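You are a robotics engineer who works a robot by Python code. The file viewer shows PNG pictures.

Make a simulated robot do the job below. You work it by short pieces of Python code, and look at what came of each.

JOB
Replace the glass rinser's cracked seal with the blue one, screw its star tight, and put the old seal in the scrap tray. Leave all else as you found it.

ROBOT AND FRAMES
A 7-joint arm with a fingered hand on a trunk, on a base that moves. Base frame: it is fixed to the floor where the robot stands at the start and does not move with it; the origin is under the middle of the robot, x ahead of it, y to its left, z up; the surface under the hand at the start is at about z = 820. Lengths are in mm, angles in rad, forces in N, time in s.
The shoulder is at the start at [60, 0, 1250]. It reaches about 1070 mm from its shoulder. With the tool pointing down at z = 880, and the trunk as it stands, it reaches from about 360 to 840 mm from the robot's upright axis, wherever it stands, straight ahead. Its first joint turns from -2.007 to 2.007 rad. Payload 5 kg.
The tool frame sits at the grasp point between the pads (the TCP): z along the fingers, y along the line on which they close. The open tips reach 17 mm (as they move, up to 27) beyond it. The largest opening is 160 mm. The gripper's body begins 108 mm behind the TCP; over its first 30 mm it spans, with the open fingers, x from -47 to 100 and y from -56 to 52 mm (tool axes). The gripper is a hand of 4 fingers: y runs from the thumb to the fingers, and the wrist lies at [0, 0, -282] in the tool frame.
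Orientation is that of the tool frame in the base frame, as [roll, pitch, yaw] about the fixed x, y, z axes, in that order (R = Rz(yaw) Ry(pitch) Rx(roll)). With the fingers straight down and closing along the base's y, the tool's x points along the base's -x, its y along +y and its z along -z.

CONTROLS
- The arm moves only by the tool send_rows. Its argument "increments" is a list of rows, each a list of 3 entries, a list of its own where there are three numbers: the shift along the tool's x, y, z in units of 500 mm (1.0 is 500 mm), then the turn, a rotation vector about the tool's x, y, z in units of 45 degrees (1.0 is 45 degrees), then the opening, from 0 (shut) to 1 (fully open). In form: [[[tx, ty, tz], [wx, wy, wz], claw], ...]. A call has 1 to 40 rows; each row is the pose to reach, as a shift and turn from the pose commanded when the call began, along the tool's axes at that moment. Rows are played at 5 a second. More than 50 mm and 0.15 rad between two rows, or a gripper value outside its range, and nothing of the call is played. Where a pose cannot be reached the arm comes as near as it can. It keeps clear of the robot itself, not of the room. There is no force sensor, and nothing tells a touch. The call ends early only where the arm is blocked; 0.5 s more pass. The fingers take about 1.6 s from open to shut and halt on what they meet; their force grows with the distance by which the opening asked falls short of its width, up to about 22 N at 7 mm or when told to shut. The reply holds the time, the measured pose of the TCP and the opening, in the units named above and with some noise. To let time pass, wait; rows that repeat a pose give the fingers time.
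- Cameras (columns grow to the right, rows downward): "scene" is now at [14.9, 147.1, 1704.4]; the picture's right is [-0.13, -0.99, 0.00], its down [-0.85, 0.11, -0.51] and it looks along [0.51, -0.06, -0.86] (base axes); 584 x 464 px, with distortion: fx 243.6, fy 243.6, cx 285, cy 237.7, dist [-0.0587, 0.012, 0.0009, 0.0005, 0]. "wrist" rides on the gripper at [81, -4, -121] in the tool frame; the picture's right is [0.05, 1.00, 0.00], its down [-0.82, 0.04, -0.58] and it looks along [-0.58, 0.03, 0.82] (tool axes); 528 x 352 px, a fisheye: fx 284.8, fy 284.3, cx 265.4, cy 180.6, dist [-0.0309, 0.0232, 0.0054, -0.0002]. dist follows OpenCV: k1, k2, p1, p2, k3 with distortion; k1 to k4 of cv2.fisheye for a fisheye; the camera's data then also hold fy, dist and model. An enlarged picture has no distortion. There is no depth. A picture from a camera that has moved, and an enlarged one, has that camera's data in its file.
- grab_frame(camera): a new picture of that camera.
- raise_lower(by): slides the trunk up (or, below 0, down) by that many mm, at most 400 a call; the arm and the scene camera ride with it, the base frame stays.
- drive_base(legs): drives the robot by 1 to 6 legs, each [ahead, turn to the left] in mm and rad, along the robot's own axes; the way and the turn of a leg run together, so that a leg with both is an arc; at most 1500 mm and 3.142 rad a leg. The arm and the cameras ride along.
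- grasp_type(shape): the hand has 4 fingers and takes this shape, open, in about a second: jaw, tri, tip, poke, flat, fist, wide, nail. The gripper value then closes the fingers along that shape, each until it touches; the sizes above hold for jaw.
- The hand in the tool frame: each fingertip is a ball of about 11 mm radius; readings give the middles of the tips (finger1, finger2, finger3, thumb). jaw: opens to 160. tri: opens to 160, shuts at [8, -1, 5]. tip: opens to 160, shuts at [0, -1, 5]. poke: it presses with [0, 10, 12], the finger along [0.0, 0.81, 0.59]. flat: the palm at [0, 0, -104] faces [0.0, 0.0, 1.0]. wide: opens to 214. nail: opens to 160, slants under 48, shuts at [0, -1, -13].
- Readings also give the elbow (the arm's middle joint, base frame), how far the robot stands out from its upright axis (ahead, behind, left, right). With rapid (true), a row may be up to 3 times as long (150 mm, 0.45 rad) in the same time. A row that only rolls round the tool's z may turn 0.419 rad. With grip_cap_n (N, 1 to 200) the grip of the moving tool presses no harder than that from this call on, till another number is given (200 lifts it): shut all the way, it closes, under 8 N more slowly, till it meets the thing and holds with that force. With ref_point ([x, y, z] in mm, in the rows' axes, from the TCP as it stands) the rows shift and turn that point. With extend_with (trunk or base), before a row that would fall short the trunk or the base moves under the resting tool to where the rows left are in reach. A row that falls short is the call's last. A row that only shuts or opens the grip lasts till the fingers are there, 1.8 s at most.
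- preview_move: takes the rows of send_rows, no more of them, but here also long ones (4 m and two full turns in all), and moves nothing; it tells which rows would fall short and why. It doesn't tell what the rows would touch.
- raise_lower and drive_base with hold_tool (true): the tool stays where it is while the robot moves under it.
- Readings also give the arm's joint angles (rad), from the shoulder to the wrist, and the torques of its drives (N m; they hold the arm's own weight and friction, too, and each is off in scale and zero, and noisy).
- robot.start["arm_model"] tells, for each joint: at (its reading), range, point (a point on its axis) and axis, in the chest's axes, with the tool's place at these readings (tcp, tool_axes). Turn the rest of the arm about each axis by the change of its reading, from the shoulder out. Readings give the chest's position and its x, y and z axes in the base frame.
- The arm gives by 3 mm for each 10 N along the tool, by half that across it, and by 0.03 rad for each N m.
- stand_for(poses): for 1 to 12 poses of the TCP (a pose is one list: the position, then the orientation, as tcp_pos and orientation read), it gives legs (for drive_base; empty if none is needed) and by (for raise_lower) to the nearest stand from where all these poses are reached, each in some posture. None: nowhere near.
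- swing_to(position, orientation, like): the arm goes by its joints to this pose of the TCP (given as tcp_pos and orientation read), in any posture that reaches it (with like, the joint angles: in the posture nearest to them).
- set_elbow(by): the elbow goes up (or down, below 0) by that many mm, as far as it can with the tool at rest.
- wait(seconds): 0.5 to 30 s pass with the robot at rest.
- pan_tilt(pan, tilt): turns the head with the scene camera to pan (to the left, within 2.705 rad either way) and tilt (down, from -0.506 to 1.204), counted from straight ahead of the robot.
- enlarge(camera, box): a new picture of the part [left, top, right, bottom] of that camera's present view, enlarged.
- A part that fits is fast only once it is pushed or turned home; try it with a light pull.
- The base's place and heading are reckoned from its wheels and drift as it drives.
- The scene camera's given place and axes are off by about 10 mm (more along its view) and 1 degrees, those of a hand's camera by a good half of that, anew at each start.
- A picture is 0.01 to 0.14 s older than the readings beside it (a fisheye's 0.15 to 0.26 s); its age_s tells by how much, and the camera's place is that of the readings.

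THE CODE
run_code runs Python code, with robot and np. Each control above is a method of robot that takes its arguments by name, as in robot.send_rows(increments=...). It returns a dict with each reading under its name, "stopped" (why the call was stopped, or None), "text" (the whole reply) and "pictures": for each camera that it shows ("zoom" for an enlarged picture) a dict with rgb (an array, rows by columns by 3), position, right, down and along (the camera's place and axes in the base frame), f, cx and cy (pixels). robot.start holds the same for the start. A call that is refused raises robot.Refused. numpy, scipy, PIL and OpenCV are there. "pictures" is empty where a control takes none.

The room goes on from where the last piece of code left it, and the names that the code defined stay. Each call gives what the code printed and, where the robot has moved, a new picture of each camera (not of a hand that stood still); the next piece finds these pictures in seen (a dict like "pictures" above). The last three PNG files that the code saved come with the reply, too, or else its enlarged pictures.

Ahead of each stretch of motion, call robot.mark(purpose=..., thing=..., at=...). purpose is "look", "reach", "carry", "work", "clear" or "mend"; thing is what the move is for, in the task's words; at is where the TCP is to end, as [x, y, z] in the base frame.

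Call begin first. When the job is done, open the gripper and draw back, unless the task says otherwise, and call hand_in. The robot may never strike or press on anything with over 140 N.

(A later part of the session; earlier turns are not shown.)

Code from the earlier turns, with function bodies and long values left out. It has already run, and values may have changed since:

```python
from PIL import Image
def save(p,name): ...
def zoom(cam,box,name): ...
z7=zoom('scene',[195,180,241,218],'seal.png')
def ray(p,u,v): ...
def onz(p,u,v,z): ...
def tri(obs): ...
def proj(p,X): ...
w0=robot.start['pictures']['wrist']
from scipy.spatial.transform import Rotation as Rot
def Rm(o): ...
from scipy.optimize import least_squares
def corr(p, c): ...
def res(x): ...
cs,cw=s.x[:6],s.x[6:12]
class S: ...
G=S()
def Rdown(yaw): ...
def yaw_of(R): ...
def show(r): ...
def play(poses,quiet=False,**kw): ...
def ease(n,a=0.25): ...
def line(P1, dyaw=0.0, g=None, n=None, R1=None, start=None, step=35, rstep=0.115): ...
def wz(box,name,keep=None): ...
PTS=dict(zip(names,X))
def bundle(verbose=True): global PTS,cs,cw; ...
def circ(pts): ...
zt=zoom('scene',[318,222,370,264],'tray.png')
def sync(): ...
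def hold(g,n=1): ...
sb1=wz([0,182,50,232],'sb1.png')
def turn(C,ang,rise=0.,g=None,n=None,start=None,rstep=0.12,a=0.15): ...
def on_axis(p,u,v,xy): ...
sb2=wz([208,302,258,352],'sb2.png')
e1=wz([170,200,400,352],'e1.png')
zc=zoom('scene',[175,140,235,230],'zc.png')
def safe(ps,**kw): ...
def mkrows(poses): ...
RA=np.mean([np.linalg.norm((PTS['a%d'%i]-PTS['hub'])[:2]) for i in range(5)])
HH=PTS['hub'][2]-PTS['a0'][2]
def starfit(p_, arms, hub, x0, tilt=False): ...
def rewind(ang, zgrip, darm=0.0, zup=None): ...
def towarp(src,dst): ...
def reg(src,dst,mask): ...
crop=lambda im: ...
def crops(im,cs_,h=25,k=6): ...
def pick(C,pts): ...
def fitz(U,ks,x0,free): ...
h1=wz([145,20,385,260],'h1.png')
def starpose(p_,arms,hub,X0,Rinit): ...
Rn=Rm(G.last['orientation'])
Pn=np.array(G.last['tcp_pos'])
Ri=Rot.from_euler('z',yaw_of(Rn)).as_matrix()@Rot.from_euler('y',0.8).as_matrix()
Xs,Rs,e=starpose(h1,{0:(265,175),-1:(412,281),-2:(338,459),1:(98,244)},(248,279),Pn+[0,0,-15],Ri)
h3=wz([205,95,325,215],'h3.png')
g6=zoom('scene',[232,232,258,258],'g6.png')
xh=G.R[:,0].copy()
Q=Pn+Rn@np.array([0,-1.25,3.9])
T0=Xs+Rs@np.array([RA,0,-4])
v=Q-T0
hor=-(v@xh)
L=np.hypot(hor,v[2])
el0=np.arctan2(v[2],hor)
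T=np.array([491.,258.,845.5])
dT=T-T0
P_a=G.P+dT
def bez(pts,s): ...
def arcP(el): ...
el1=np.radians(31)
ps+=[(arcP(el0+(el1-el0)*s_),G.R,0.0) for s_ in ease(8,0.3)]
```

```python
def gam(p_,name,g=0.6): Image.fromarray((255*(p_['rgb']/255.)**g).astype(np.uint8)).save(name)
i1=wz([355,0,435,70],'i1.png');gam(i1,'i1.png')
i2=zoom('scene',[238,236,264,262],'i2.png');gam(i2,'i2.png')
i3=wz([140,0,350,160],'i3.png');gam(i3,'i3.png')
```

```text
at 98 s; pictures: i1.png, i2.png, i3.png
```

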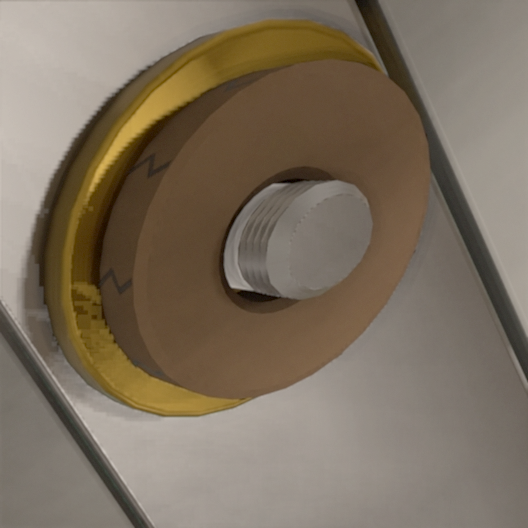

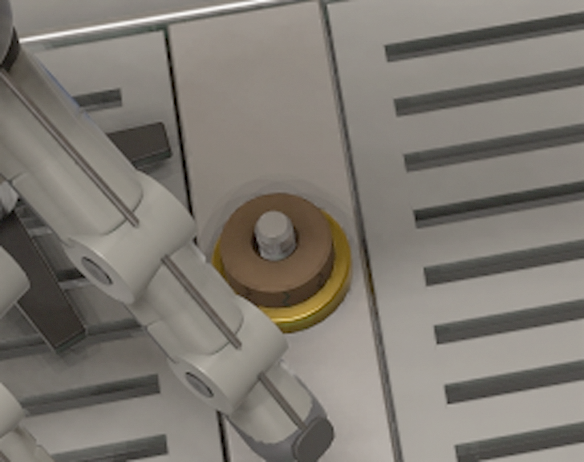

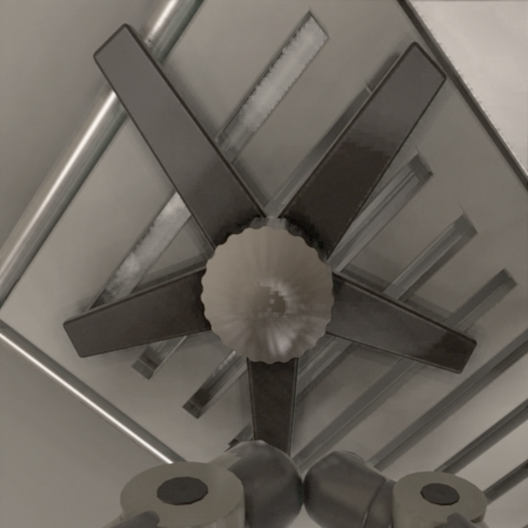

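```python
p1=corr(i1,cw);p2=corr(i2,cs)
print('stem top',tri([(p1,329,241),(p2,273,223)]))
print('seal top',tri([(p1,287,233),(p2,276,243)]))
print('axis', on_axis(i1,329,241,[455.4,201.5]),on_axis(i1,287,233,[455.4,201.5]))
ring=[(334,59),(429,170),(415,245),(345,350),(237,398),(147,335),(134,275),(165,170),(230,97),(400,85)]
for z in (858,860,862,864,866): print(z,*[np.round(v,1) for v in circ([onz(p1,*uv,z) for uv in ring])])
hole=[(305,165),(218,262),(255,312),(240,203),(335,178)]
print('hole',circ([onz(p1,*uv,863) for uv in hole]))
sb=[(101,260),(110,330),(135,155),(200,88),(150,372)]
for z in (848,850,852): print('seal bottom',z,*[np.round(v,1) for v in circ([onz(p1,*uv,z) for uv in sb])])
fl=[(64,275),(80,345),(190,412),(100,170),(190,70),(300,35),(365,55)]
for z in (848,850,852): print('flange top',z,*[np.round(v,1) for v in circ([onz(p1,*uv,z) for uv in fl])])
# blue seal
q1=corr(sb1,cw);q2=corr(sb2,cw);q3=corr(z7,cs)
print('blue',tri([(q1,52,268),(q2,271,266),(q3,277,214)]),onz(q1,52,268,833),onz(q2,271,266,833),onz(q3,277,214,833))
B=onz(q2,271,266,833)
print(circ([onz(q2,*uv,833) for uv in [(194,262),(348,268),(271,228),(271,304)]]))
def height(p,u,v,xy):
    o,d=ray(p,u,v);t=(np.array(xy)-o[:2])@d[:2]/(d[:2]@d[:2]);return o+t*d
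nr=onz(q2,273,228,833);print(nr,height(q2,276,171,nr[:2]))
Xs,Rs,e=starpose(i3,{0:(430,58),-1:(469,357),2:(73,340),1:(112,41)},(267,294),[470,290,856],Rot.from_euler('z',-1.4).as_matrix())
print('star',Xs,Rs[:,2].round(3).tolist(),np.degrees(yaw_of(Rs)),e)
zt_=corr(zt,cs);print('tray',[onz(zt_,*uv,846) for uv in[(108,140),(395,90),(478,282),(178,345)]])
print([onz(corr(w0,cw),*uv,846) for uv in [(218,62),(311,62)]])
e1c=corr(e1,cw);zcc=corr(zc,cs)
print('card',tri([(e1c,278,274),(zcc,314,415)]),tri([(e1c,168,390),(zcc,296,253)]),tri([(e1c,293,384),(zcc,274,360)]),tri([(e1c,316,486),(zcc,233,314)]))
```

```text
stem top (array([454.4, 200.5, 875.5]), [1.237704612652101, 1.2377046126521065])
seal top (array([454. , 200.3, 865.3]), [1.9231123431043662, 1.9231123431043877])
axis [456.2 200.7 879.1] [456.5 200.4 870.5]
858 [452.1 196.8] 15.8
860 [452.8 197.5] 15.6
862 [453.5 198.2] 15.4
864 [454.3 198.9] 15.1
866 [455.  199.7] 14.9
hole (array([453.5, 198.3]), np.float64(6.67653771675124))
seal bottom 848 [452.6 196.7] 16.0
seal bottom 850 [453.3 197.3] 15.8
seal bottom 852 [453.9 198. ] 15.6
flange top 848 [452.5 197.5] 19.0
flange top 850 [453.1 198.1] 18.7
flange top 852 [453.8 198.8] 18.5
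blue (array([770.5, 335. , 826.7]), [2.5797839275946606, 1.9107017424538384, 3.7167494456962995]) [764.3 329.  833. ] [757.4 327.2 833. ] [761.8 336.  833. ]
(array([757.7, 327.4]), np.float64(14.839617474240221))
[744. 321. 833.] [744.2 320.5 822.6]
star [487.2 282.4 856.4] [0.022, -0.006, 1.0] -80.51525329200948 0.41963044253006515
tray [array([ 489.5, -119.5,  846. ]), array([ 496. , -234.2,  846. ]), array([ 411.2, -240.8,  846. ]), array([ 401.5, -124.6,  846. ])]
[array([ 490.3, -236.4,  846. ]), array([ 485.4, -114.8,  846. ])]
card (array([654.5, 375.8, 811.2]), [2.085245269627743, 2.085245269627609]) (array([840.4, 391.6, 816.4]), [2.8346509299770823, 2.8346509299767875]) (array([675.3, 394.9, 867.6]), [2.003006637163919, 2.0030066371638604]) (array([692.4, 416.5, 911.1]), [1.3783689932959218, 1.378368993295898])
at 98 s; pictures: none, as the robot has not moved
```

```python
STAR=(Xs.copy(),Rs.copy())
def curve(pts,R1=None,dyaw=0.,g=None,n=10,start=None,a=0.3):
    Pa,Ra,ga=start if start is not None else (G.P,G.R,G.g)
    g=ga if g is None else g
    Rz=lambda a_:Rot.from_euler('z',a_).as_matrix()
    w=np.zeros(3) if R1 is None else Rot.from_matrix((Rz(dyaw)@Ra).T@R1).as_rotvec()
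    return [(bez([Pa]+list(pts),s),Rz(dyaw*s)@Ra@Rot.from_rotvec(w*s).as_matrix(),ga+(g-ga)*s) for s in ease(n,a)]
AX=np.array([455.2,201.2])
PIN=np.array([0.,-1.3,0])
Ro=Rdown(-np.pi/2)
hov=np.r_[AX,892]-Ro@PIN
robot.mark(purpose='reach',thing='cracked seal',at=[454,201,866])
G.g=0.03
ps=curve([G.P+[0,-5,40],hov+[0,10,35],hov],R1=Ro,g=0.29,n=10);ps+=[ps[-1]]
r=safe(ps)
j1=wz([200,70,320,190],'j1.png');gam(j1,'j1.png')
j2=wz([100,20,420,300],'j2.png');gam(j2,'j2.png')
```

```text
stopped None; time 100.5; tcp_pos [454.7, 202.7, 891.1]; orientation [-3.141, 0.006, -1.568]; grip_width 45.3; fingertips [[29.3, 124.0, -13.6], [-0.2, 34.1, 5.7], [-30.4, 123.7, -14.1], [-0.3, -35.9, 3.9]]; joint angles [0.012, 0.756, 0.55, 2.124, -0.997, 0.569, -2.094]; joint torques [0.3, -23.58, 4.9, -5.4, -0.03, 0.03, 0.08];
at 101 s; pictures: scene, wrist, j1.png, j2.png
```

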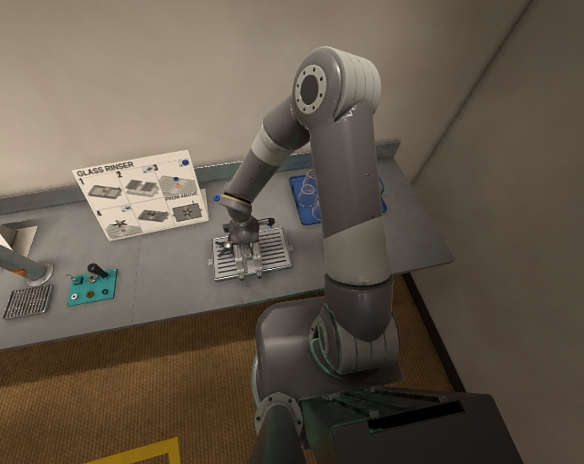

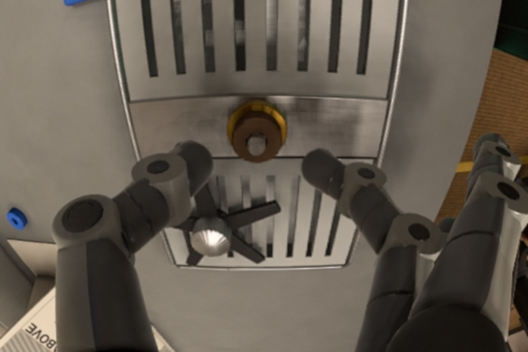

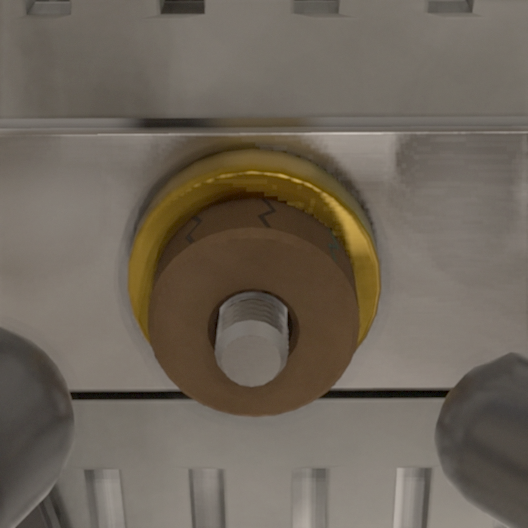

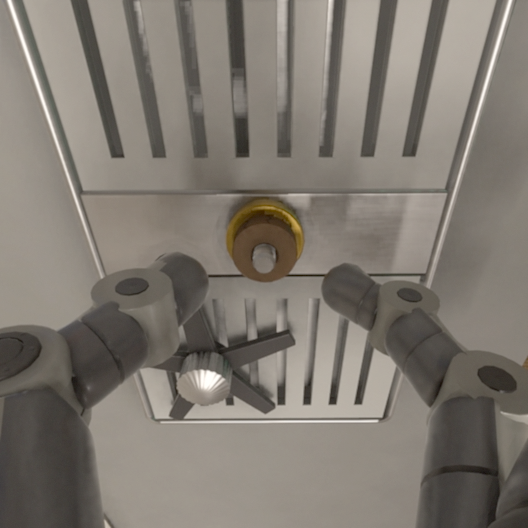

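```python
pj=corr(j1,cw);Rn=Rm(G.last['orientation']);Pn=np.array(G.last['tcp_pos'])
print('stem top',tri([(p1,329,241),(pj,251,362)]),'seal top',tri([(p1,287,233),(pj,254,323)]))
out=[(149,320),(359,320),(254,226),(254,416),(180,254),(329,255),(180,388),(328,388)]
for z in (861,863,865,867):
    c_,r_=circ([onz(pj,*uv,z) for uv in out]);print(z,c_,round(r_,2),'tool',Rn.T@(np.r_[c_,z]-Pn))
for z in (849,851,853):
    c_,r_=circ([onz(pj,*uv,z) for uv in [(131,272),(379,275),(255,171),(170,197),(342,200)]]);print('fl',z,c_,round(r_,2))
zt0=864.;c_,r_=circ([onz(pj,*uv,zt0) for uv in out]);nr=onz(pj,254,226,zt0)
print('seal bottom',height(pj,255,197,nr[:2]),'stem top',height(pj,251,362,c_),onz(pj,216,350,872),onz(pj,288,350,872),'hole',onz(pj,208,326,864),onz(pj,299,326,864))
print('strip',onz(corr(j2,cw),82,193,845),onz(corr(j2,cw),446,192,845),onz(corr(j2,cw),424,275,845),PTS['s0'],PTS['s2'],PTS['s3'])
# knuckles, tool frame
pk=corr(j2,cw)
def ontoolx(p,u,v,x):
    o,d=ray(p,u,v);o=Rn.T@(o-Pn);d=Rn.T@d;return o+d*(x-o[0])/d[0]
print('thumb joints',ontoolx(pk,131,286,13),ontoolx(pk,5,355,15),'finger',ontoolx(pk,409,295,11),ontoolx(pk,497,378,12))
sb3=wz([0,195,45,240],'sb3.png')
```

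```text
stem top (array([455.4, 199.1, 875.4]), [0.669885746354406, 0.66988574635434]) seal top (array([455.3, 198.4, 865.5]), [0.6041125936478936, 0.6041125936477842])
861 [455.9 200.9] 15.28 tool [ 2.  -1.2 30.1]
863 [455.9 199.8] 15.08 tool [ 3.  -1.2 28.1]
865 [455.9 198.8] 14.88 tool [ 4.1 -1.1 26.1]
867 [455.9 197.8] 14.68 tool [ 5.1 -1.1 24.1]
fl 849 [456. 201.] 19.14
fl 851 [455.9 200. ] 18.91
fl 853 [455.9 199.1] 18.67
seal bottom [456.4 184.3 853.7] stem top [456.1 199.3 874.4] [460.9 199.  872. ] [451.1 198.6 872. ] hole [462.4 199.6 864. ] [449.5 199.  864. ]
strip [541.9 181.2 845. ] [372.4 173.2 845. ] [369.9 218.  845. ] [540.4 183.6 844.9] [372.2 175.  844.9] [370.  219.  844.9]
thumb joints [ 13.  -45.6 -18.1] [ 15.  -64.7 -54.9] finger [ 11.   51.  -14.7] [ 12.   61.8 -55.1]
at 101 s; pictures: sb3.png
```

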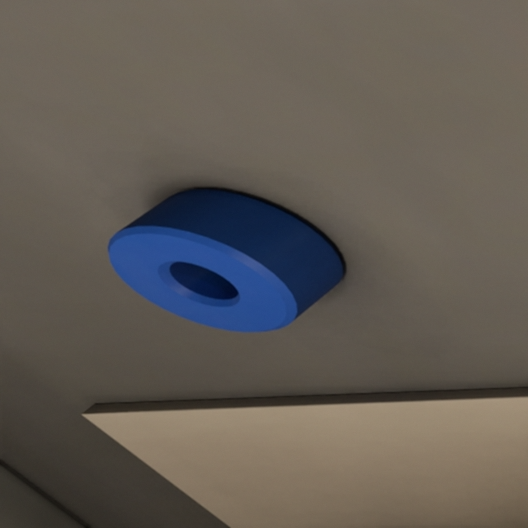

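```python
tgt=G.P+G.R@np.array([3.4,0.0,24.3])
ps=curve([G.P+G.R@np.array([3.4,0,10]),tgt],g=0.25,n=5);ps+=[ps[-1]]
r=safe(ps,grip_cap_n=8)
j3=wz([200,105,320,225],'j3.png');gam(j3,'j3.png')
print(G.P)
```

```text
stopped None; time 102.1; tcp_pos [455.2, 198.5, 868.3]; orientation [-3.141, 0.004, -1.566]; grip_width 39.0; fingertips [[29.9, 121.3, -11.8], [0.6, 31.2, 6.9], [-30.5, 124.6, -15.3], [-0.1, -32.3, 4.3]]; joint angles [-0.021, 0.801, 0.499, 2.114, -1.035, 0.518, -2.044]; joint torques [0.91, -23.38, 5.17, -4.63, 0.03, 0.05, 0.09]; 
[453.9 197.8 867.7]
at 102 s; pictures: scene, wrist, j3.png
```

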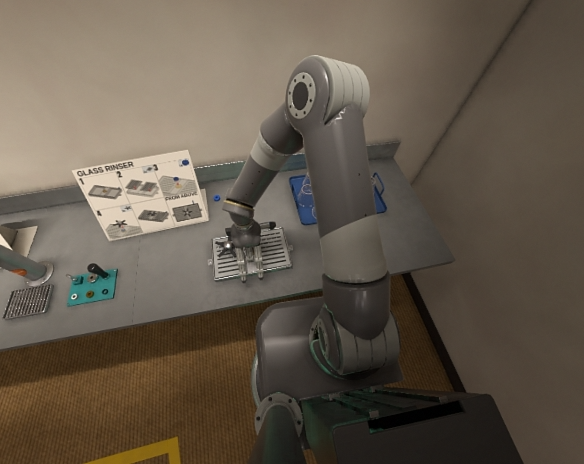

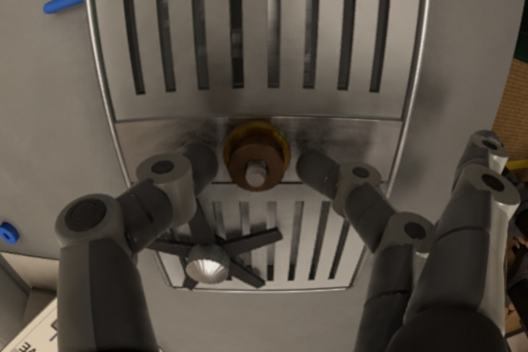

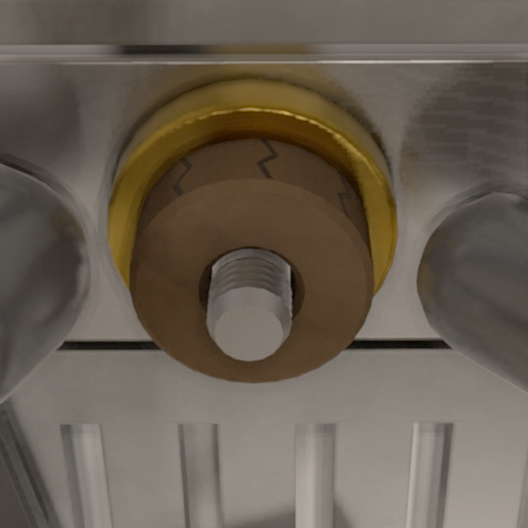

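```python
def ringfit(p_,uvs,rad=15.0):
    p=corr(p_,cw);Rn=Rm(G.last['orientation']);Pn=np.array(G.last['tcp_pos'])
    zs=Pn[2]+np.arange(-60,20,0.25);best=None
    for z in zs:
        c_,r_=circ([onz(p,*uv,z) for uv in uvs])
        if best is None or abs(r_-rad)<best[0]: best=(abs(r_-rad),np.r_[c_,z])
    return best[1],Rn.T@(best[1]-Pn)
print(ringfit(j3,[(131,280),(373,280),(252,177),(252,382)]))
p1_=G.P+[0,0,-1.8]
r=safe([(p1_,G.R,0.22),(p1_,G.R,0.0),(p1_,G.R,0.0)],grip_cap_n=8)
j4=wz([200,105,320,225],'j4.png');gam(j4,'j4.png')
```

```text
(array([454.8, 200.4, 865. ]), array([-1.9,  0.4,  3.3]))
stopped None; time 103.8; tcp_pos [454.7, 198.0, 867.2]; orientation [-3.141, 0.004, -1.566]; grip_width 26.7; fingertips [[29.6, 111.4, -3.9], [-0.4, 22.3, 5.6], [-29.9, 108.8, -3.3], [0.0, -24.6, 3.9]]; joint angles [-0.021, 0.803, 0.496, 2.114, -1.037, 0.515, -2.044]; joint torques [1.21, -22.88, 4.93, -5.76, 0.09, 0.06, 0.08];
at 104 s; pictures: scene, wrist, j4.png
```

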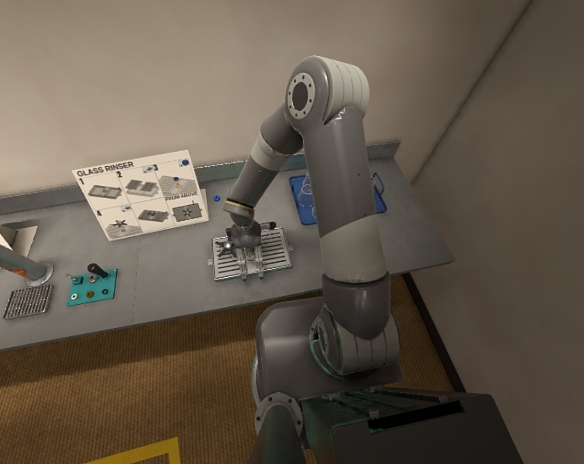

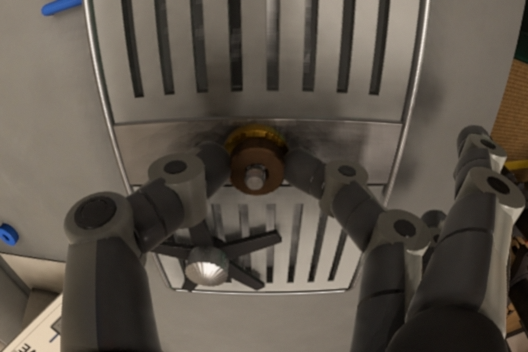

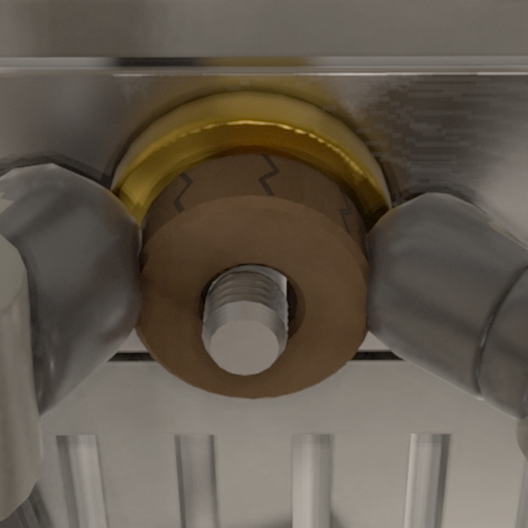

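```python
robot.mark(purpose='carry',thing='cracked seal, to the scrap tray',at=[446,-172,845])
ps=line(G.P+[0,0,38],n=7)
r=safe(ps)
j5=wz([200,70,320,210],'j5.png');gam(j5,'j5.png')
```

```text
stopped None; time 105.5; tcp_pos [454.6, 198.4, 904.9]; orientation [-3.139, 0.004, -1.566]; grip_width 25.9; fingertips [[30.8, 94.3, 5.2], [-0.4, 22.3, 5.6], [-30.4, 94.2, 5.5], [0.0, -24.6, 3.9]]; joint angles [0.042, 0.728, 0.576, 2.135, -0.979, 0.59, -2.129]; joint torques [0.68, -22.36, 5.66, -6.0, 0.11, 0.19, -0.02];
at 106 s; pictures: scene, wrist, j5.png
```

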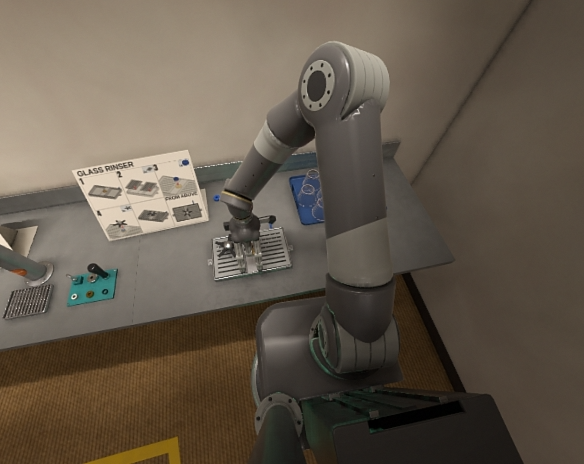

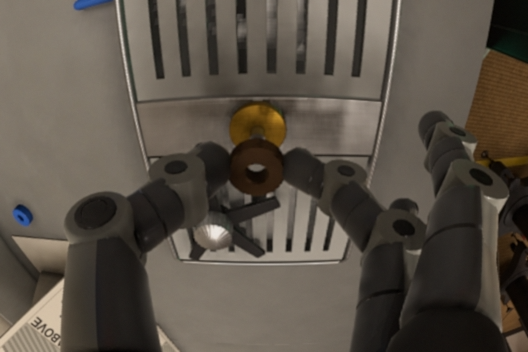

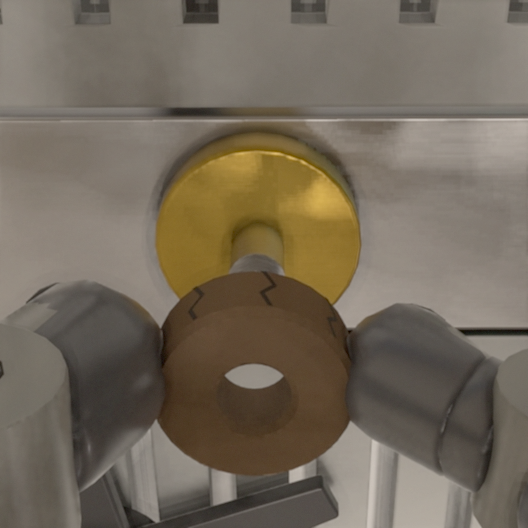

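```python
Rt=Rdown(np.radians(-175.5))
hov=np.array([447,-172,890.])
ps=curve([G.P+[0,-60,22],hov+[0,40,35],hov],R1=Rt,n=16,a=0.25);ps+=[ps[-1]]
print(max(np.linalg.norm(b_[0]-a_[0]) for a_,b_ in zip(ps[:-1],ps[1:])))
r=safe(ps)
k1=wz([110,10,410,290],'k1.png');gam(k1,'k1.png')
k2=zoom('scene',[228,228,274,266],'k2.png')
```

```text
36.4693419188687
stopped None; time 109.1; tcp_pos [447.2, -171.4, 891.3]; orientation [3.139, 0.0, -3.067]; grip_width 25.9; fingertips [[30.8, 94.3, 5.2], [-0.4, 22.3, 5.6], [-30.4, 94.2, 5.5], [0.0, -24.6, 3.9]]; joint angles [0.67, 0.668, 0.279, 2.18, -0.609, 0.412, -1.723]; joint torques [0.12, -22.74, 2.08, -5.03, 0.1, 0.05, 0.11];
at 109 s; pictures: scene, wrist, k1.png, k2.png
```

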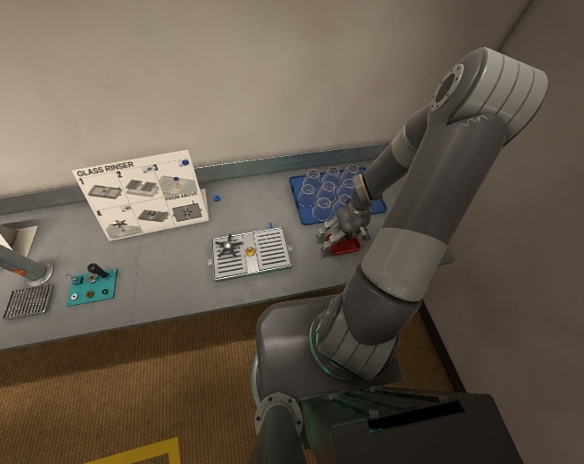

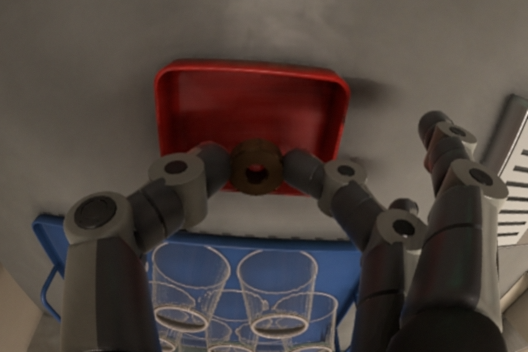

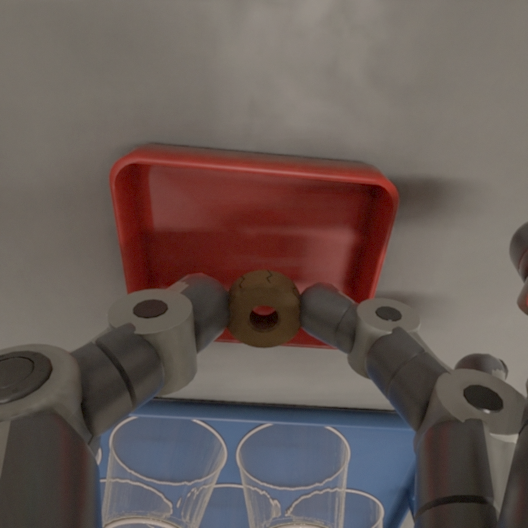

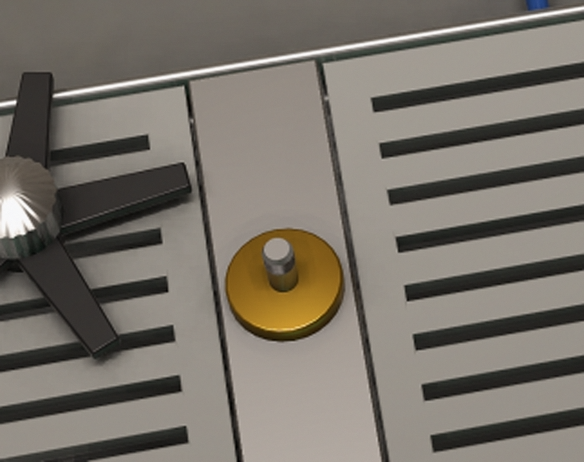

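```python
pk=corr(k1,cw);w0c=corr(w0,cw)
for z in (840,844,848,852):
    print(z,'k1',onz(pk,113,200,z),onz(pk,396,215,z),onz(pk,255,157,z),onz(pk,300,346,z),'w0',onz(w0c,217,30,z),onz(w0c,313,30,z),onz(w0c,265,63,z))
print('floor',onz(pk,152,166,823),onz(pk,362,185,823))
```

```text
840 k1 [ 428.2 -243.8  840. ] [ 420.3 -117.6  840. ] [ 403.3 -183.1  840. ] [ 499.7 -149.3  840. ] w0 [ 447.1 -238.5  840. ] [ 442. -115.  840.] [ 491.9 -174.8  840. ]
844 k1 [ 426.8 -242.3  844. ] [ 419.1 -119.   844. ] [ 402.5 -183.   844. ] [ 496.7 -150.   844. ] w0 [ 446.8 -237.9  844. ] [ 441.7 -115.7  844. ] [ 491.1 -174.8  844. ]
848 k1 [ 425.4 -240.8  848. ] [ 417.9 -120.4  848. ] [ 401.6 -182.9  848. ] [ 493.6 -150.7  848. ] w0 [ 446.5 -237.2  848. ] [ 441.5 -116.3  848. ] [ 490.3 -174.9  848. ]
852 k1 [ 423.9 -239.3  852. ] [ 416.7 -121.9  852. ] [ 400.8 -182.8  852. ] [ 490.5 -151.4  852. ] w0 [ 446.1 -236.6  852. ] [ 441.2 -117.   852. ] [ 489.5 -174.9  852. ]
floor [ 416.1 -230.4  823. ] [ 413.3 -131.8  823. ]
at 109 s; pictures: none, as the robot has not moved
```

```python
tg=np.array([446.5,-180.5,843.0])
ps=curve([tg+[0,0,25],tg],n=6)
ps+=[(tg,G.R,0.23)]
r=safe(ps)
robot.mark(purpose='clear',thing='cracked seal in the scrap tray',at=[450,-175,905])
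r=safe(curve([tg+[0,0,40],tg+[4,6,62]],g=0.27,n=5))
k3=wz([110,10,410,290],'k3.png');gam(k3,'k3.png')
```

```text
stopped None; time 111.5; tcp_pos [447.4, -180.0, 843.6]; orientation [3.139, 0.001, -3.064]; grip_width 36.5; fingertips [[30.3, 117.6, -10.1], [-0.3, 28.0, 6.0], [-29.9, 117.5, -9.4], [-0.6, -31.3, 3.7]]; joint angles [0.623, 0.784, 0.204, 2.14, -0.637, 0.312, -1.663]; joint torques [1.08, -24.48, 2.16, -4.47, 0.1, 0.06, 0.13]; 
stopped None; time 113.0; tcp_pos [450.9, -173.9, 906.2]; orientation [3.139, 0.001, -3.066]; grip_width 43.2; fingertips [[29.9, 121.4, -12.7], [0.1, 32.1, 6.4], [-29.8, 122.6, -11.7], [-1.2, -33.8, 4.0]]; joint angles [0.7, 0.637, 0.312, 2.176, -0.607, 0.457, -1.751]; joint torques [1.58, -21.58, 2.69, -6.07, 0.08, 0.17, -0.02];
at 113 s; pictures: scene, wrist, k3.png
```

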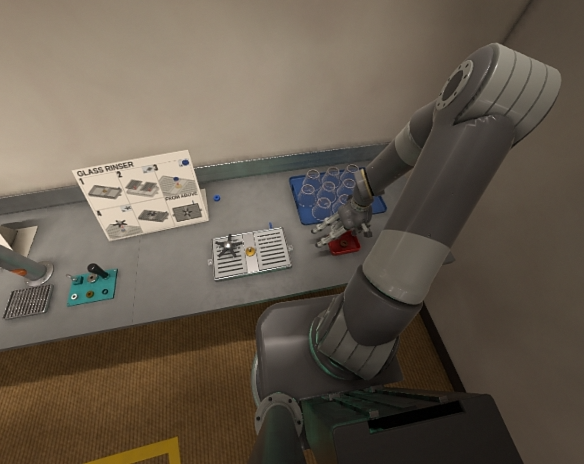

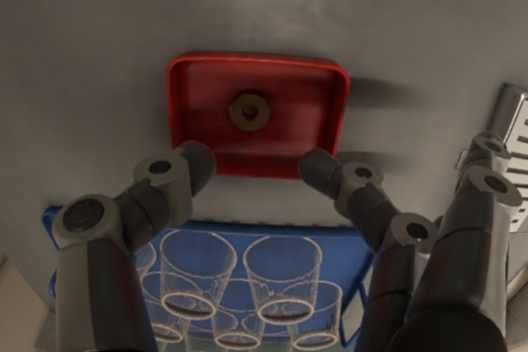

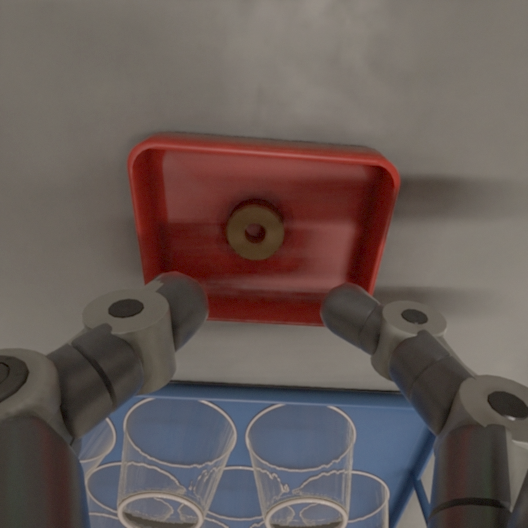

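```python
q4=corr(sb3,cw)
print('blue',onz(q4,202,279,832),onz(q1,52,268,832),onz(q2,271,266,832),onz(q3,277,214,832),tri([(q4,202,279),(q2,271,266),(q1,52,268)]))
print('card rear corner',onz(q4,82,413,822),onz(q2,357,416,822),'edge',onz(q4,520,396,822),onz(q2,527,240,822))
o,d=ray(zcc,206,53);n=np.array([-0.087,1,0]);t=(np.array([650,376,0])-o)@n/(d@n);print('card top',o+t*d)
print('card front',onz(zcc,314,415,821),onz(e1c,278,274,821))
print('backsplash foot',onz(q2,0,403,820),onz(q2,527,516,820),onz(q4,0,462,820))
def Rlean(yaw,lean): return Rdown(yaw)@Rot.from_euler('y',-lean).as_matrix()
Rb=Rlean(np.radians(-80),np.radians(12));print(Rb.round(2).tolist())
Bp=np.array([760,328.,838])
print('wrist',Bp+Rb@[0,0,-282])
hov=Bp+Rb@[0,0,-45]+[0,-5,0]
ps=curve([G.P+[0,80,70],[520,220,1000],hov+[-30,-30,60],hov],R1=Rb,g=0.28,n=22,a=0.2)
print(max(np.linalg.norm(b_[0]-a_[0]) for a_,b_ in zip(ps[:-1],ps[1:])))
print(robot.preview_move(increments=mkrows(ps+line(Bp,n=3,start=ps[-1])))['text'])
for p_ in ps[::2]: print(p_[0],np.degrees(yaw_of(p_[1])).round())
```

```text
blue [764.5 327.6 832. ] [766.  330.1 832. ] [759.4 328.1 832. ] [762.7 336.3 832. ] (array([776.1, 335.8, 825. ]), [0.42053370182949185, 1.2876643902224232, 1.3635723661654522])
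card rear corner [837.5 384.6 822. ] [831.7 384.2 822. ] edge [736.3 374.4 822. ] [743.5 375.6 822. ]
card top [ 800.9  389.1 1080. ]
card front [645.4 374.2 821. ] [644.3 365.3 821. ]
backsplash foot [871.9 315.5 820. ] [863.5 447.  820. ] [873.8 406.8 820. ]
[[0.17, -0.98, -0.04], [-0.96, -0.17, 0.2], [-0.21, 0.0, -0.98]]
wrist [ 770.2  270.3 1113.8]
41.81239990164178
would fall short: row 21, 22, 23, 24, 25 (row 21: joint 7 at its end (1 is at the shoulder); short by 8.0 mm and 0.035 rad; another posture of the arm reaches the last pose; with extend_with the robot looks for a place from which the rows are in reach)
fingertips at the last pose, as now bent (base frame): [[646.0, 276.0, 845.0], [729.0, 324.0, 833.0], [636.0, 334.0, 857.0], [794.0, 335.0, 835.0]]
[ 450.6 -169.8  908.9] -174.0
[ 453.2 -141.8  925.2] -168.0
[465.5 -80.9 946.1] -158.0
[489.2  -7.4 960.4] -148.0
[523.4  68.1 967. ] -138.0
[566.3 138.5 965.9] -128.0
[614.9 199.  957.7] -118.0
[665.  246.7 943.2] -108.0
[711.3 280.9 923.4] -98.0
[746.2 302.8 900.6] -88.0
[759.7 312.1 885.4] -81.0
at 113 s; pictures: scene, wrist
```

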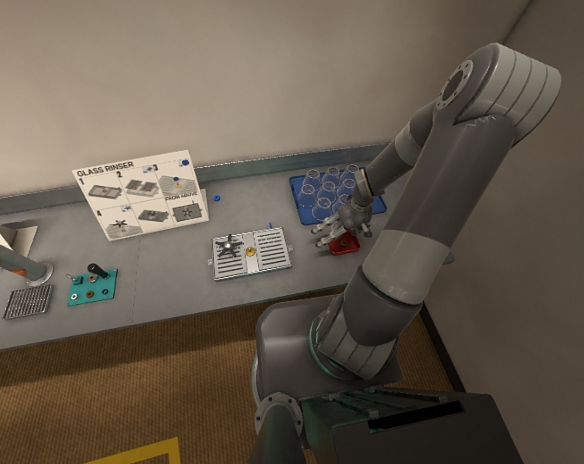

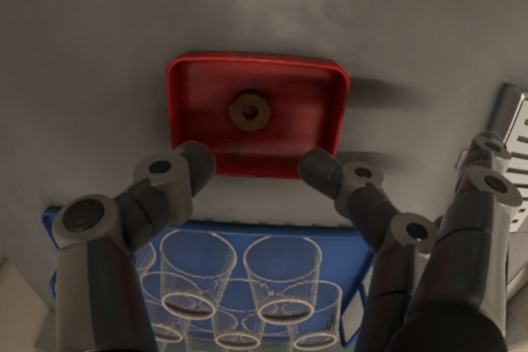

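```python
Rb=Rlean(np.radians(-87),np.radians(11))
Bp=np.array([763,328.,838])
hov=Bp+Rb@[0,0,-42]+[0,-4,0]
robot.mark(purpose='reach',thing='blue seal',at=[763,328,838])
ps=curve([G.P+[0,80,70],[520,220,1000],hov+[-30,-35,60],hov],R1=Rb,g=0.28,n=22,a=0.2);ps+=[ps[-1]]
t=robot.preview_move(increments=mkrows(ps+line(Bp+[4,2,-2],n=3,start=ps[-1])))['text'];print(t)
if t.startswith('every'):
    r=safe(ps);print(r['text'])
    m1=wz([200,50,330,190],'m1.png');gam(m1,'m1.png')
    m2=zoom('scene',[175,150,255,230],'m2.png')
```

```text
every row is in reach
fingertips at the last pose, as now bent (base frame): [[647.0, 292.0, 844.0], [735.0, 330.0, 831.0], [644.0, 351.0, 854.0], [801.0, 333.0, 833.0]]
stopped None; time 118.1; tcp_pos [765.4, 315.7, 880.6]; orientation [-3.141, 0.188, -1.519]; grip_width 44.3; fingertips [[29.6, 123.3, -12.8], [-0.5, 32.5, 6.4], [-29.1, 125.2, -14.9], [-0.2, -35.0, 3.7]]; joint angles [-0.099, 1.459, 0.834, 0.689, -1.098, 1.333, -3.011]; joint torques [0.57, -35.73, 6.85, -8.31, 0.44, 0.2, -0.02]; 
time: 118.1
tcp_pos: [765.4, 315.7, 880.6]
orientation: [-3.141, 0.188, -1.519]
grip_width: 44.3
shape: tip
fingertips: [[29.6, 123.3, -12.8], [-0.5, 32.5, 6.4], [-29.1, 125.2, -14.9], [-0.2, -35.0, 3.7]]
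joint angles: [-0.099, 1.459, 0.834, 0.689, -1.098, 1.333, -3.011]
joint torques: [0.57, -35.73, 6.85, -8.31, 0.44, 0.2, -0.02]
elbow: [445.1, 69.6, 1265.9]
joints allow a turn about the tool's z of: [6.283, 0.0]
trunk travel left (down, up): [-859.0, 131.0]
robot x, y, heading: [-2.5, -1.7, 0.001]
stands out: [852.0, 302.0, 350.0, 345.0]
chest position: [0.4, -0.4, 1249.9]
chest axes: [[1.0, 0.0, -0.0002], [0.0, 1.0, -0.0001], [0.0002, 0.0001, 1.0]]
head pan, tilt: [-0.126, 1.031]
at 118 s; pictures: scene, wrist, m1.png, m2.png
```

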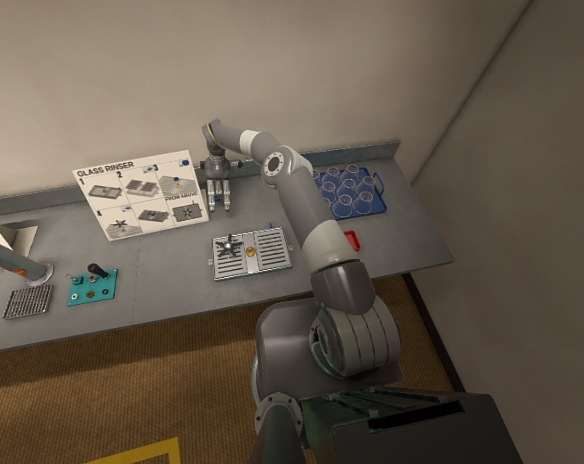

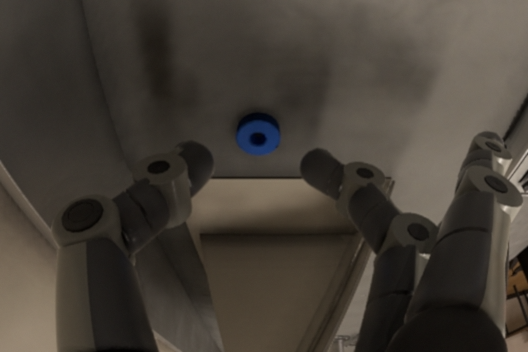

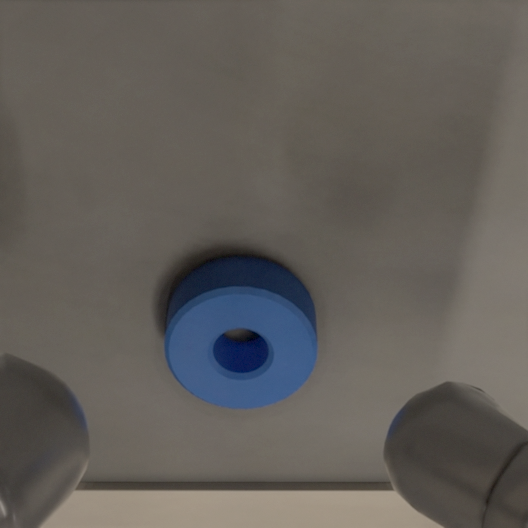

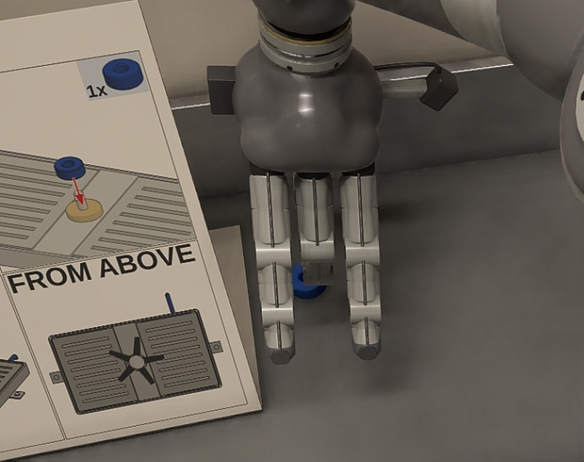

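```python
pm=corr(m1,cw)
uvs=[(165,346),(317,346),(241,286),(241,409)]
Xb,Xt=ringfit(m1,uvs);print(Xb,Xt)
for z in (829,831,833): 
    c_,r_=circ([onz(pm,*uv,z) for uv in uvs]);nr=onz(pm,241,286,z);print(z,c_,round(r_,2),height(pm,241,255,nr[:2]),'hole',np.linalg.norm(onz(pm,213,352,z)-onz(pm,269,352,z)),onz(pm,241,351,z+0.7))
print('card edge',onz(pm,100,489,822),onz(pm,380,489,822))
print(tri([(pm,241,351),(q2,271,266),(q4,202,279)]))
```

```text
[763.4 333.6 830.1] [-8.2  1.1 53. ]
829 [763.3 334.4] 15.11 [764.7 319.3 818.4] hole 11.110336347780002 [763.4 333.9 829.7]
831 [763.4 332.9] 14.91 [764.8 317.9 820.6] hole 10.966536520592266 [763.4 332.3 831.7]
833 [763.5 331.3] 14.71 [764.8 316.6 822.7] hole 10.82273669340476 [763.5 330.8 833.7]
card edge [793.3 383.9 822. ] [727.2 377.3 822. ]
(array([764. , 329.8, 831.5]), [2.2050898262237304, 1.5846651876292452, 2.1100087690406406])
at 118 s; pictures: none, as the robot has not moved
```

```python
PINZ=np.array([0.,-1.3,5.0])
Pn=np.array(G.last['tcp_pos']);Rn=Rm(G.last['orientation'])
want=np.array([763.4,333.0,833.0])   # place of the pinch's middle
dP=want-(Pn+Rn@PINZ);print(dP)
ps=curve([G.P+dP*[1,0.8,0.5],G.P+dP],g=0.25,n=6);ps+=[ps[-1]]
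r=safe(ps);print(G.P)
m3=wz([200,105,320,225],'m3.png');gam(m3,'m3.png')
m4=zoom('scene',[197,178,243,218],'m4.png');gam(m4,'m4.png')
Pn=np.array(G.last['tcp_pos']);Rn=Rm(G.last['orientation']);print([Pn+Rn@np.array(t) for t in r['fingertips']])
```

```text
[ -3.3  16.3 -42.7]
stopped None; time 119.8; tcp_pos [761.1, 332.8, 839.3]; orientation [-3.138, 0.189, -1.516]; grip_width 40.2; fingertips [[30.1, 124.5, -14.7], [0.4, 30.6, 6.1], [-29.1, 125.2, -14.9], [0.2, -31.5, 4.5]]; joint angles [-0.141, 1.555, 0.887, 0.6, -1.169, 1.319, -3.004]; joint torques [1.35, -32.74, 6.02, -5.59, 0.03, -0.07, 0.14]; 
[760.2 332.3 836.5]
[array([638.5, 293.8, 847.6]), array([730.5, 331.9, 833.1]), array([634.6, 351.8, 859. ]), array([792.5, 335.2, 835. ])]
at 120 s; pictures: scene, wrist, m3.png, m4.png
```

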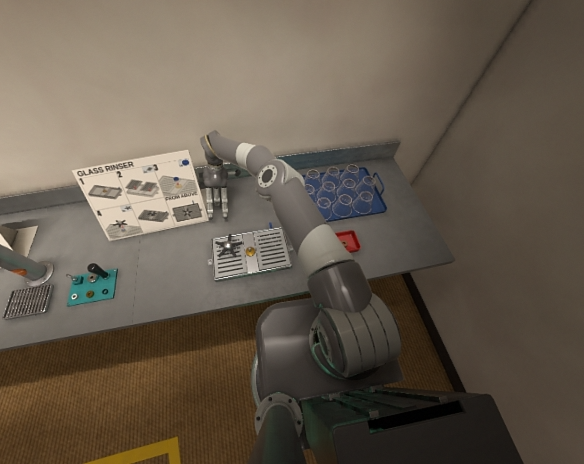

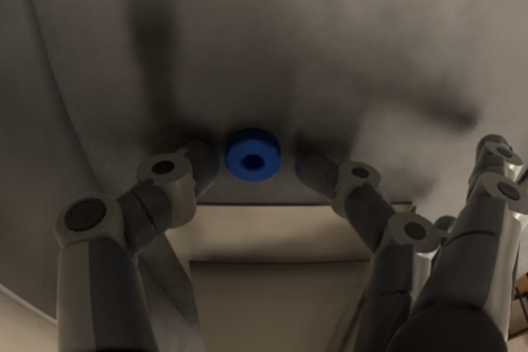

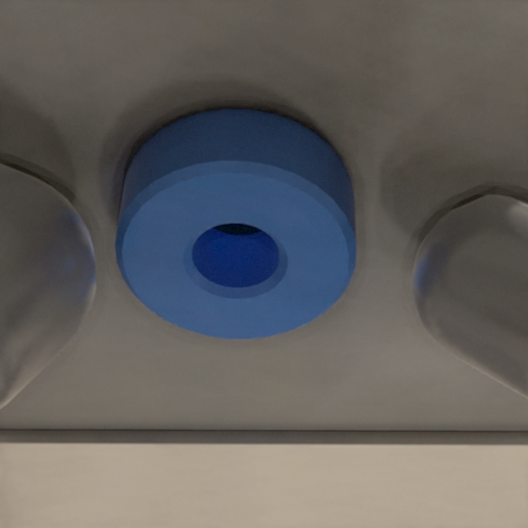

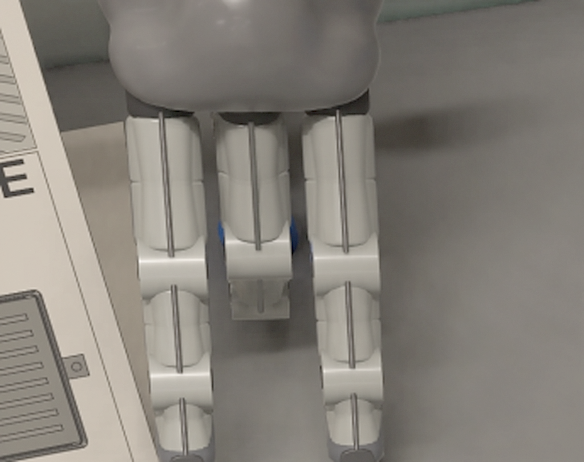

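```python
print(ringfit(m3,[(116,250),(356,250),(236,160),(236,338)]))
p1_=G.P+np.array([1.8,-0.3,1.4])
r=safe([(p1_,G.R,0.22),(p1_,G.R,0.11),(p1_,G.R,0.11)],grip_cap_n=7)
m5=wz([200,105,320,225],'m5.png');gam(m5,'m5.png')
Pn=np.array(G.last['tcp_pos']);Rn=Rm(G.last['orientation']);print([Pn+Rn@np.array(t) for t in r['fingertips']])
```

```text
(array([761.9, 333.3, 830. ]), array([ 1.3, -0.8,  9.2]))
stopped None; time 120.9; tcp_pos [763.5, 331.9, 840.4]; orientation [-3.14, 0.189, -1.516]; grip_width 31.6; fingertips [[30.2, 107.9, -1.8], [-0.4, 22.4, 5.2], [-29.8, 103.6, 0.6], [0.0, -26.4, 3.0]]; joint angles [-0.131, 1.567, 0.951, 0.595, -1.246, 1.347, -3.002]; joint torques [0.62, -34.81, 6.33, -6.24, 0.36, 0.36, 0.07]; 
[array([657.4, 296.1, 836.3]), array([741.1, 332. , 835.3]), array([658.4, 355.6, 845.2]), array([789.8, 333.9, 837.5])]
at 121 s; pictures: scene, wrist, m5.png
```

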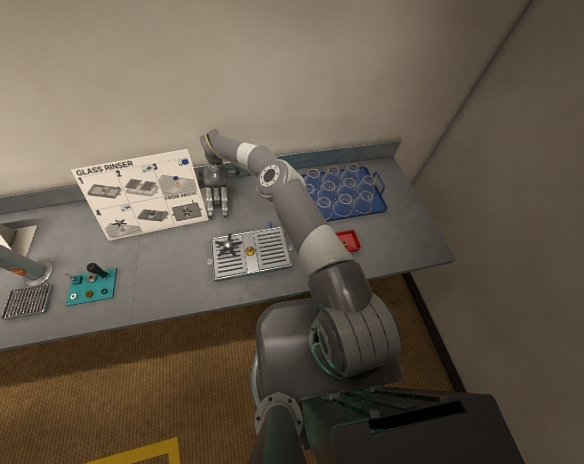

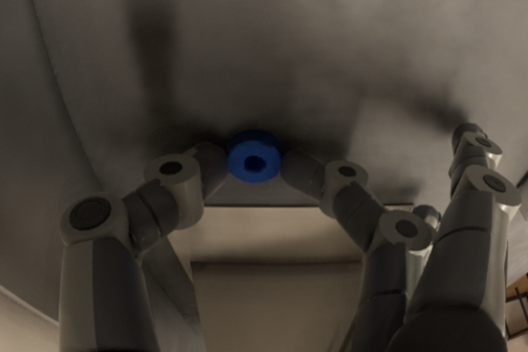

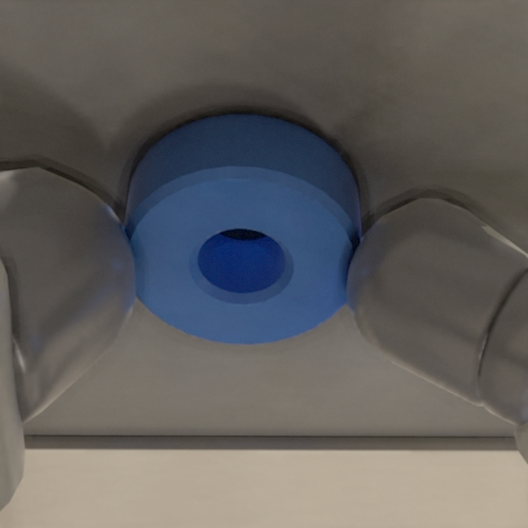

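```python
robot.mark(purpose='mend',thing='blue seal, deeper pinch',at=[763,332,838])
p1_=G.P+np.array([-0.7,0.0,-2.2])
r=safe([(G.P.copy(),G.R,0.225),(p1_,G.R,0.225),(p1_,G.R,0.225),(p1_,G.R,0.0),(p1_,G.R,0.0)],grip_cap_n=8)
m6=wz([200,105,320,225],'m6.png');gam(m6,'m6.png')
Pn=np.array(G.last['tcp_pos']);Rn=Rm(G.last['orientation']);print(G.P,[Pn+Rn@np.array(t) for t in r['fingertips']])
```

```text
stopped None; time 123.1; tcp_pos [763.5, 331.8, 840.7]; orientation [-3.137, 0.189, -1.516]; grip_width 27.2; fingertips [[30.3, 118.2, -9.0], [0.2, 22.4, 6.2], [-29.7, 120.6, -11.4], [0.1, -25.7, 4.1]]; joint angles [-0.127, 1.564, 0.951, 0.606, -1.244, 1.34, -2.995]; joint torques [1.38, -30.82, 5.98, -4.61, 0.04, 0.54, 0.11]; 
[761.3 332.  835.7] [array([647.2, 294. , 843.3]), array([741.1, 331.6, 834.5]), array([641.5, 352.3, 856.9]), array([789.1, 333.9, 836.8])]
at 123 s; pictures: scene, wrist, m6.png
```

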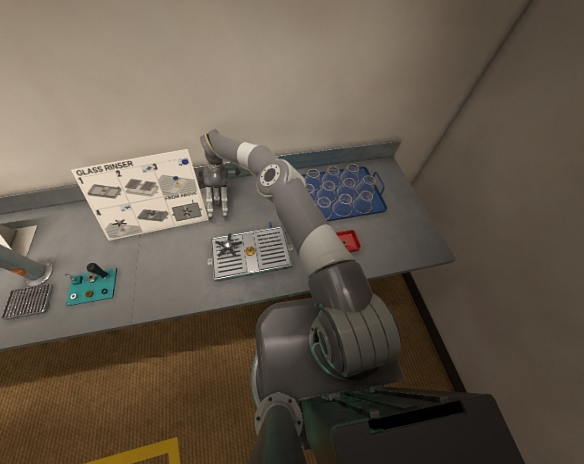

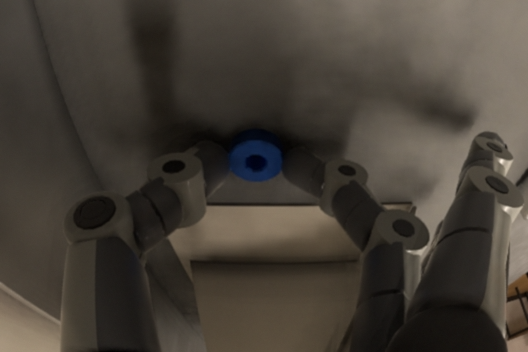

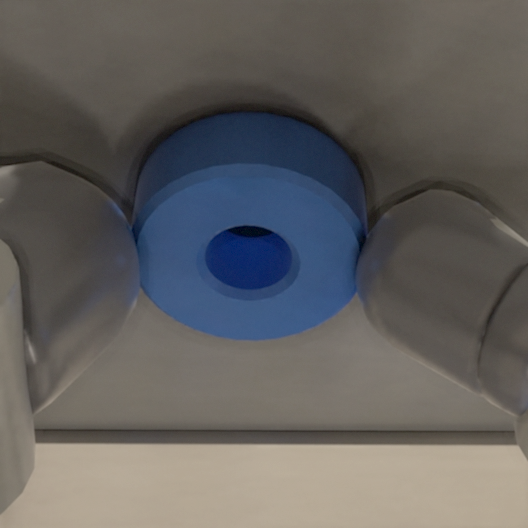

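```python
robot.mark(purpose='carry',thing='blue seal, to the stem',at=[455,200,872])
ps=line(G.P+[0,-2,17],n=4);ps+=[ps[-1]]
r=safe(ps)
m7=wz([200,105,320,225],'m7.png');gam(m7,'m7.png')
Pn=np.array(G.last['tcp_pos']);Rn=Rm(G.last['orientation']);print(G.P,[Pn+Rn@np.array(t) for t in r['fingertips']])
```

```text
stopped None; time 124.4; tcp_pos [760.9, 330.9, 853.4]; orientation [3.14, 0.187, -1.52]; grip_width 26.6; fingertips [[29.7, 108.9, -2.5], [0.2, 22.4, 6.2], [-29.8, 104.8, -0.3], [0.1, -25.7, 4.1]]; joint angles [-0.113, 1.534, 0.948, 0.639, -1.239, 1.353, -2.988]; joint torques [1.37, -35.98, 7.65, -7.05, 0.28, 0.24, 0.01]; 
[761.3 330.  852.7] [array([653.7, 295.7, 850.5]), array([738.5, 330.7, 847.3]), array([654.8, 354.7, 859.4]), array([786.5, 332.9, 849.3])]
at 124 s; pictures: scene, wrist, m7.png
```

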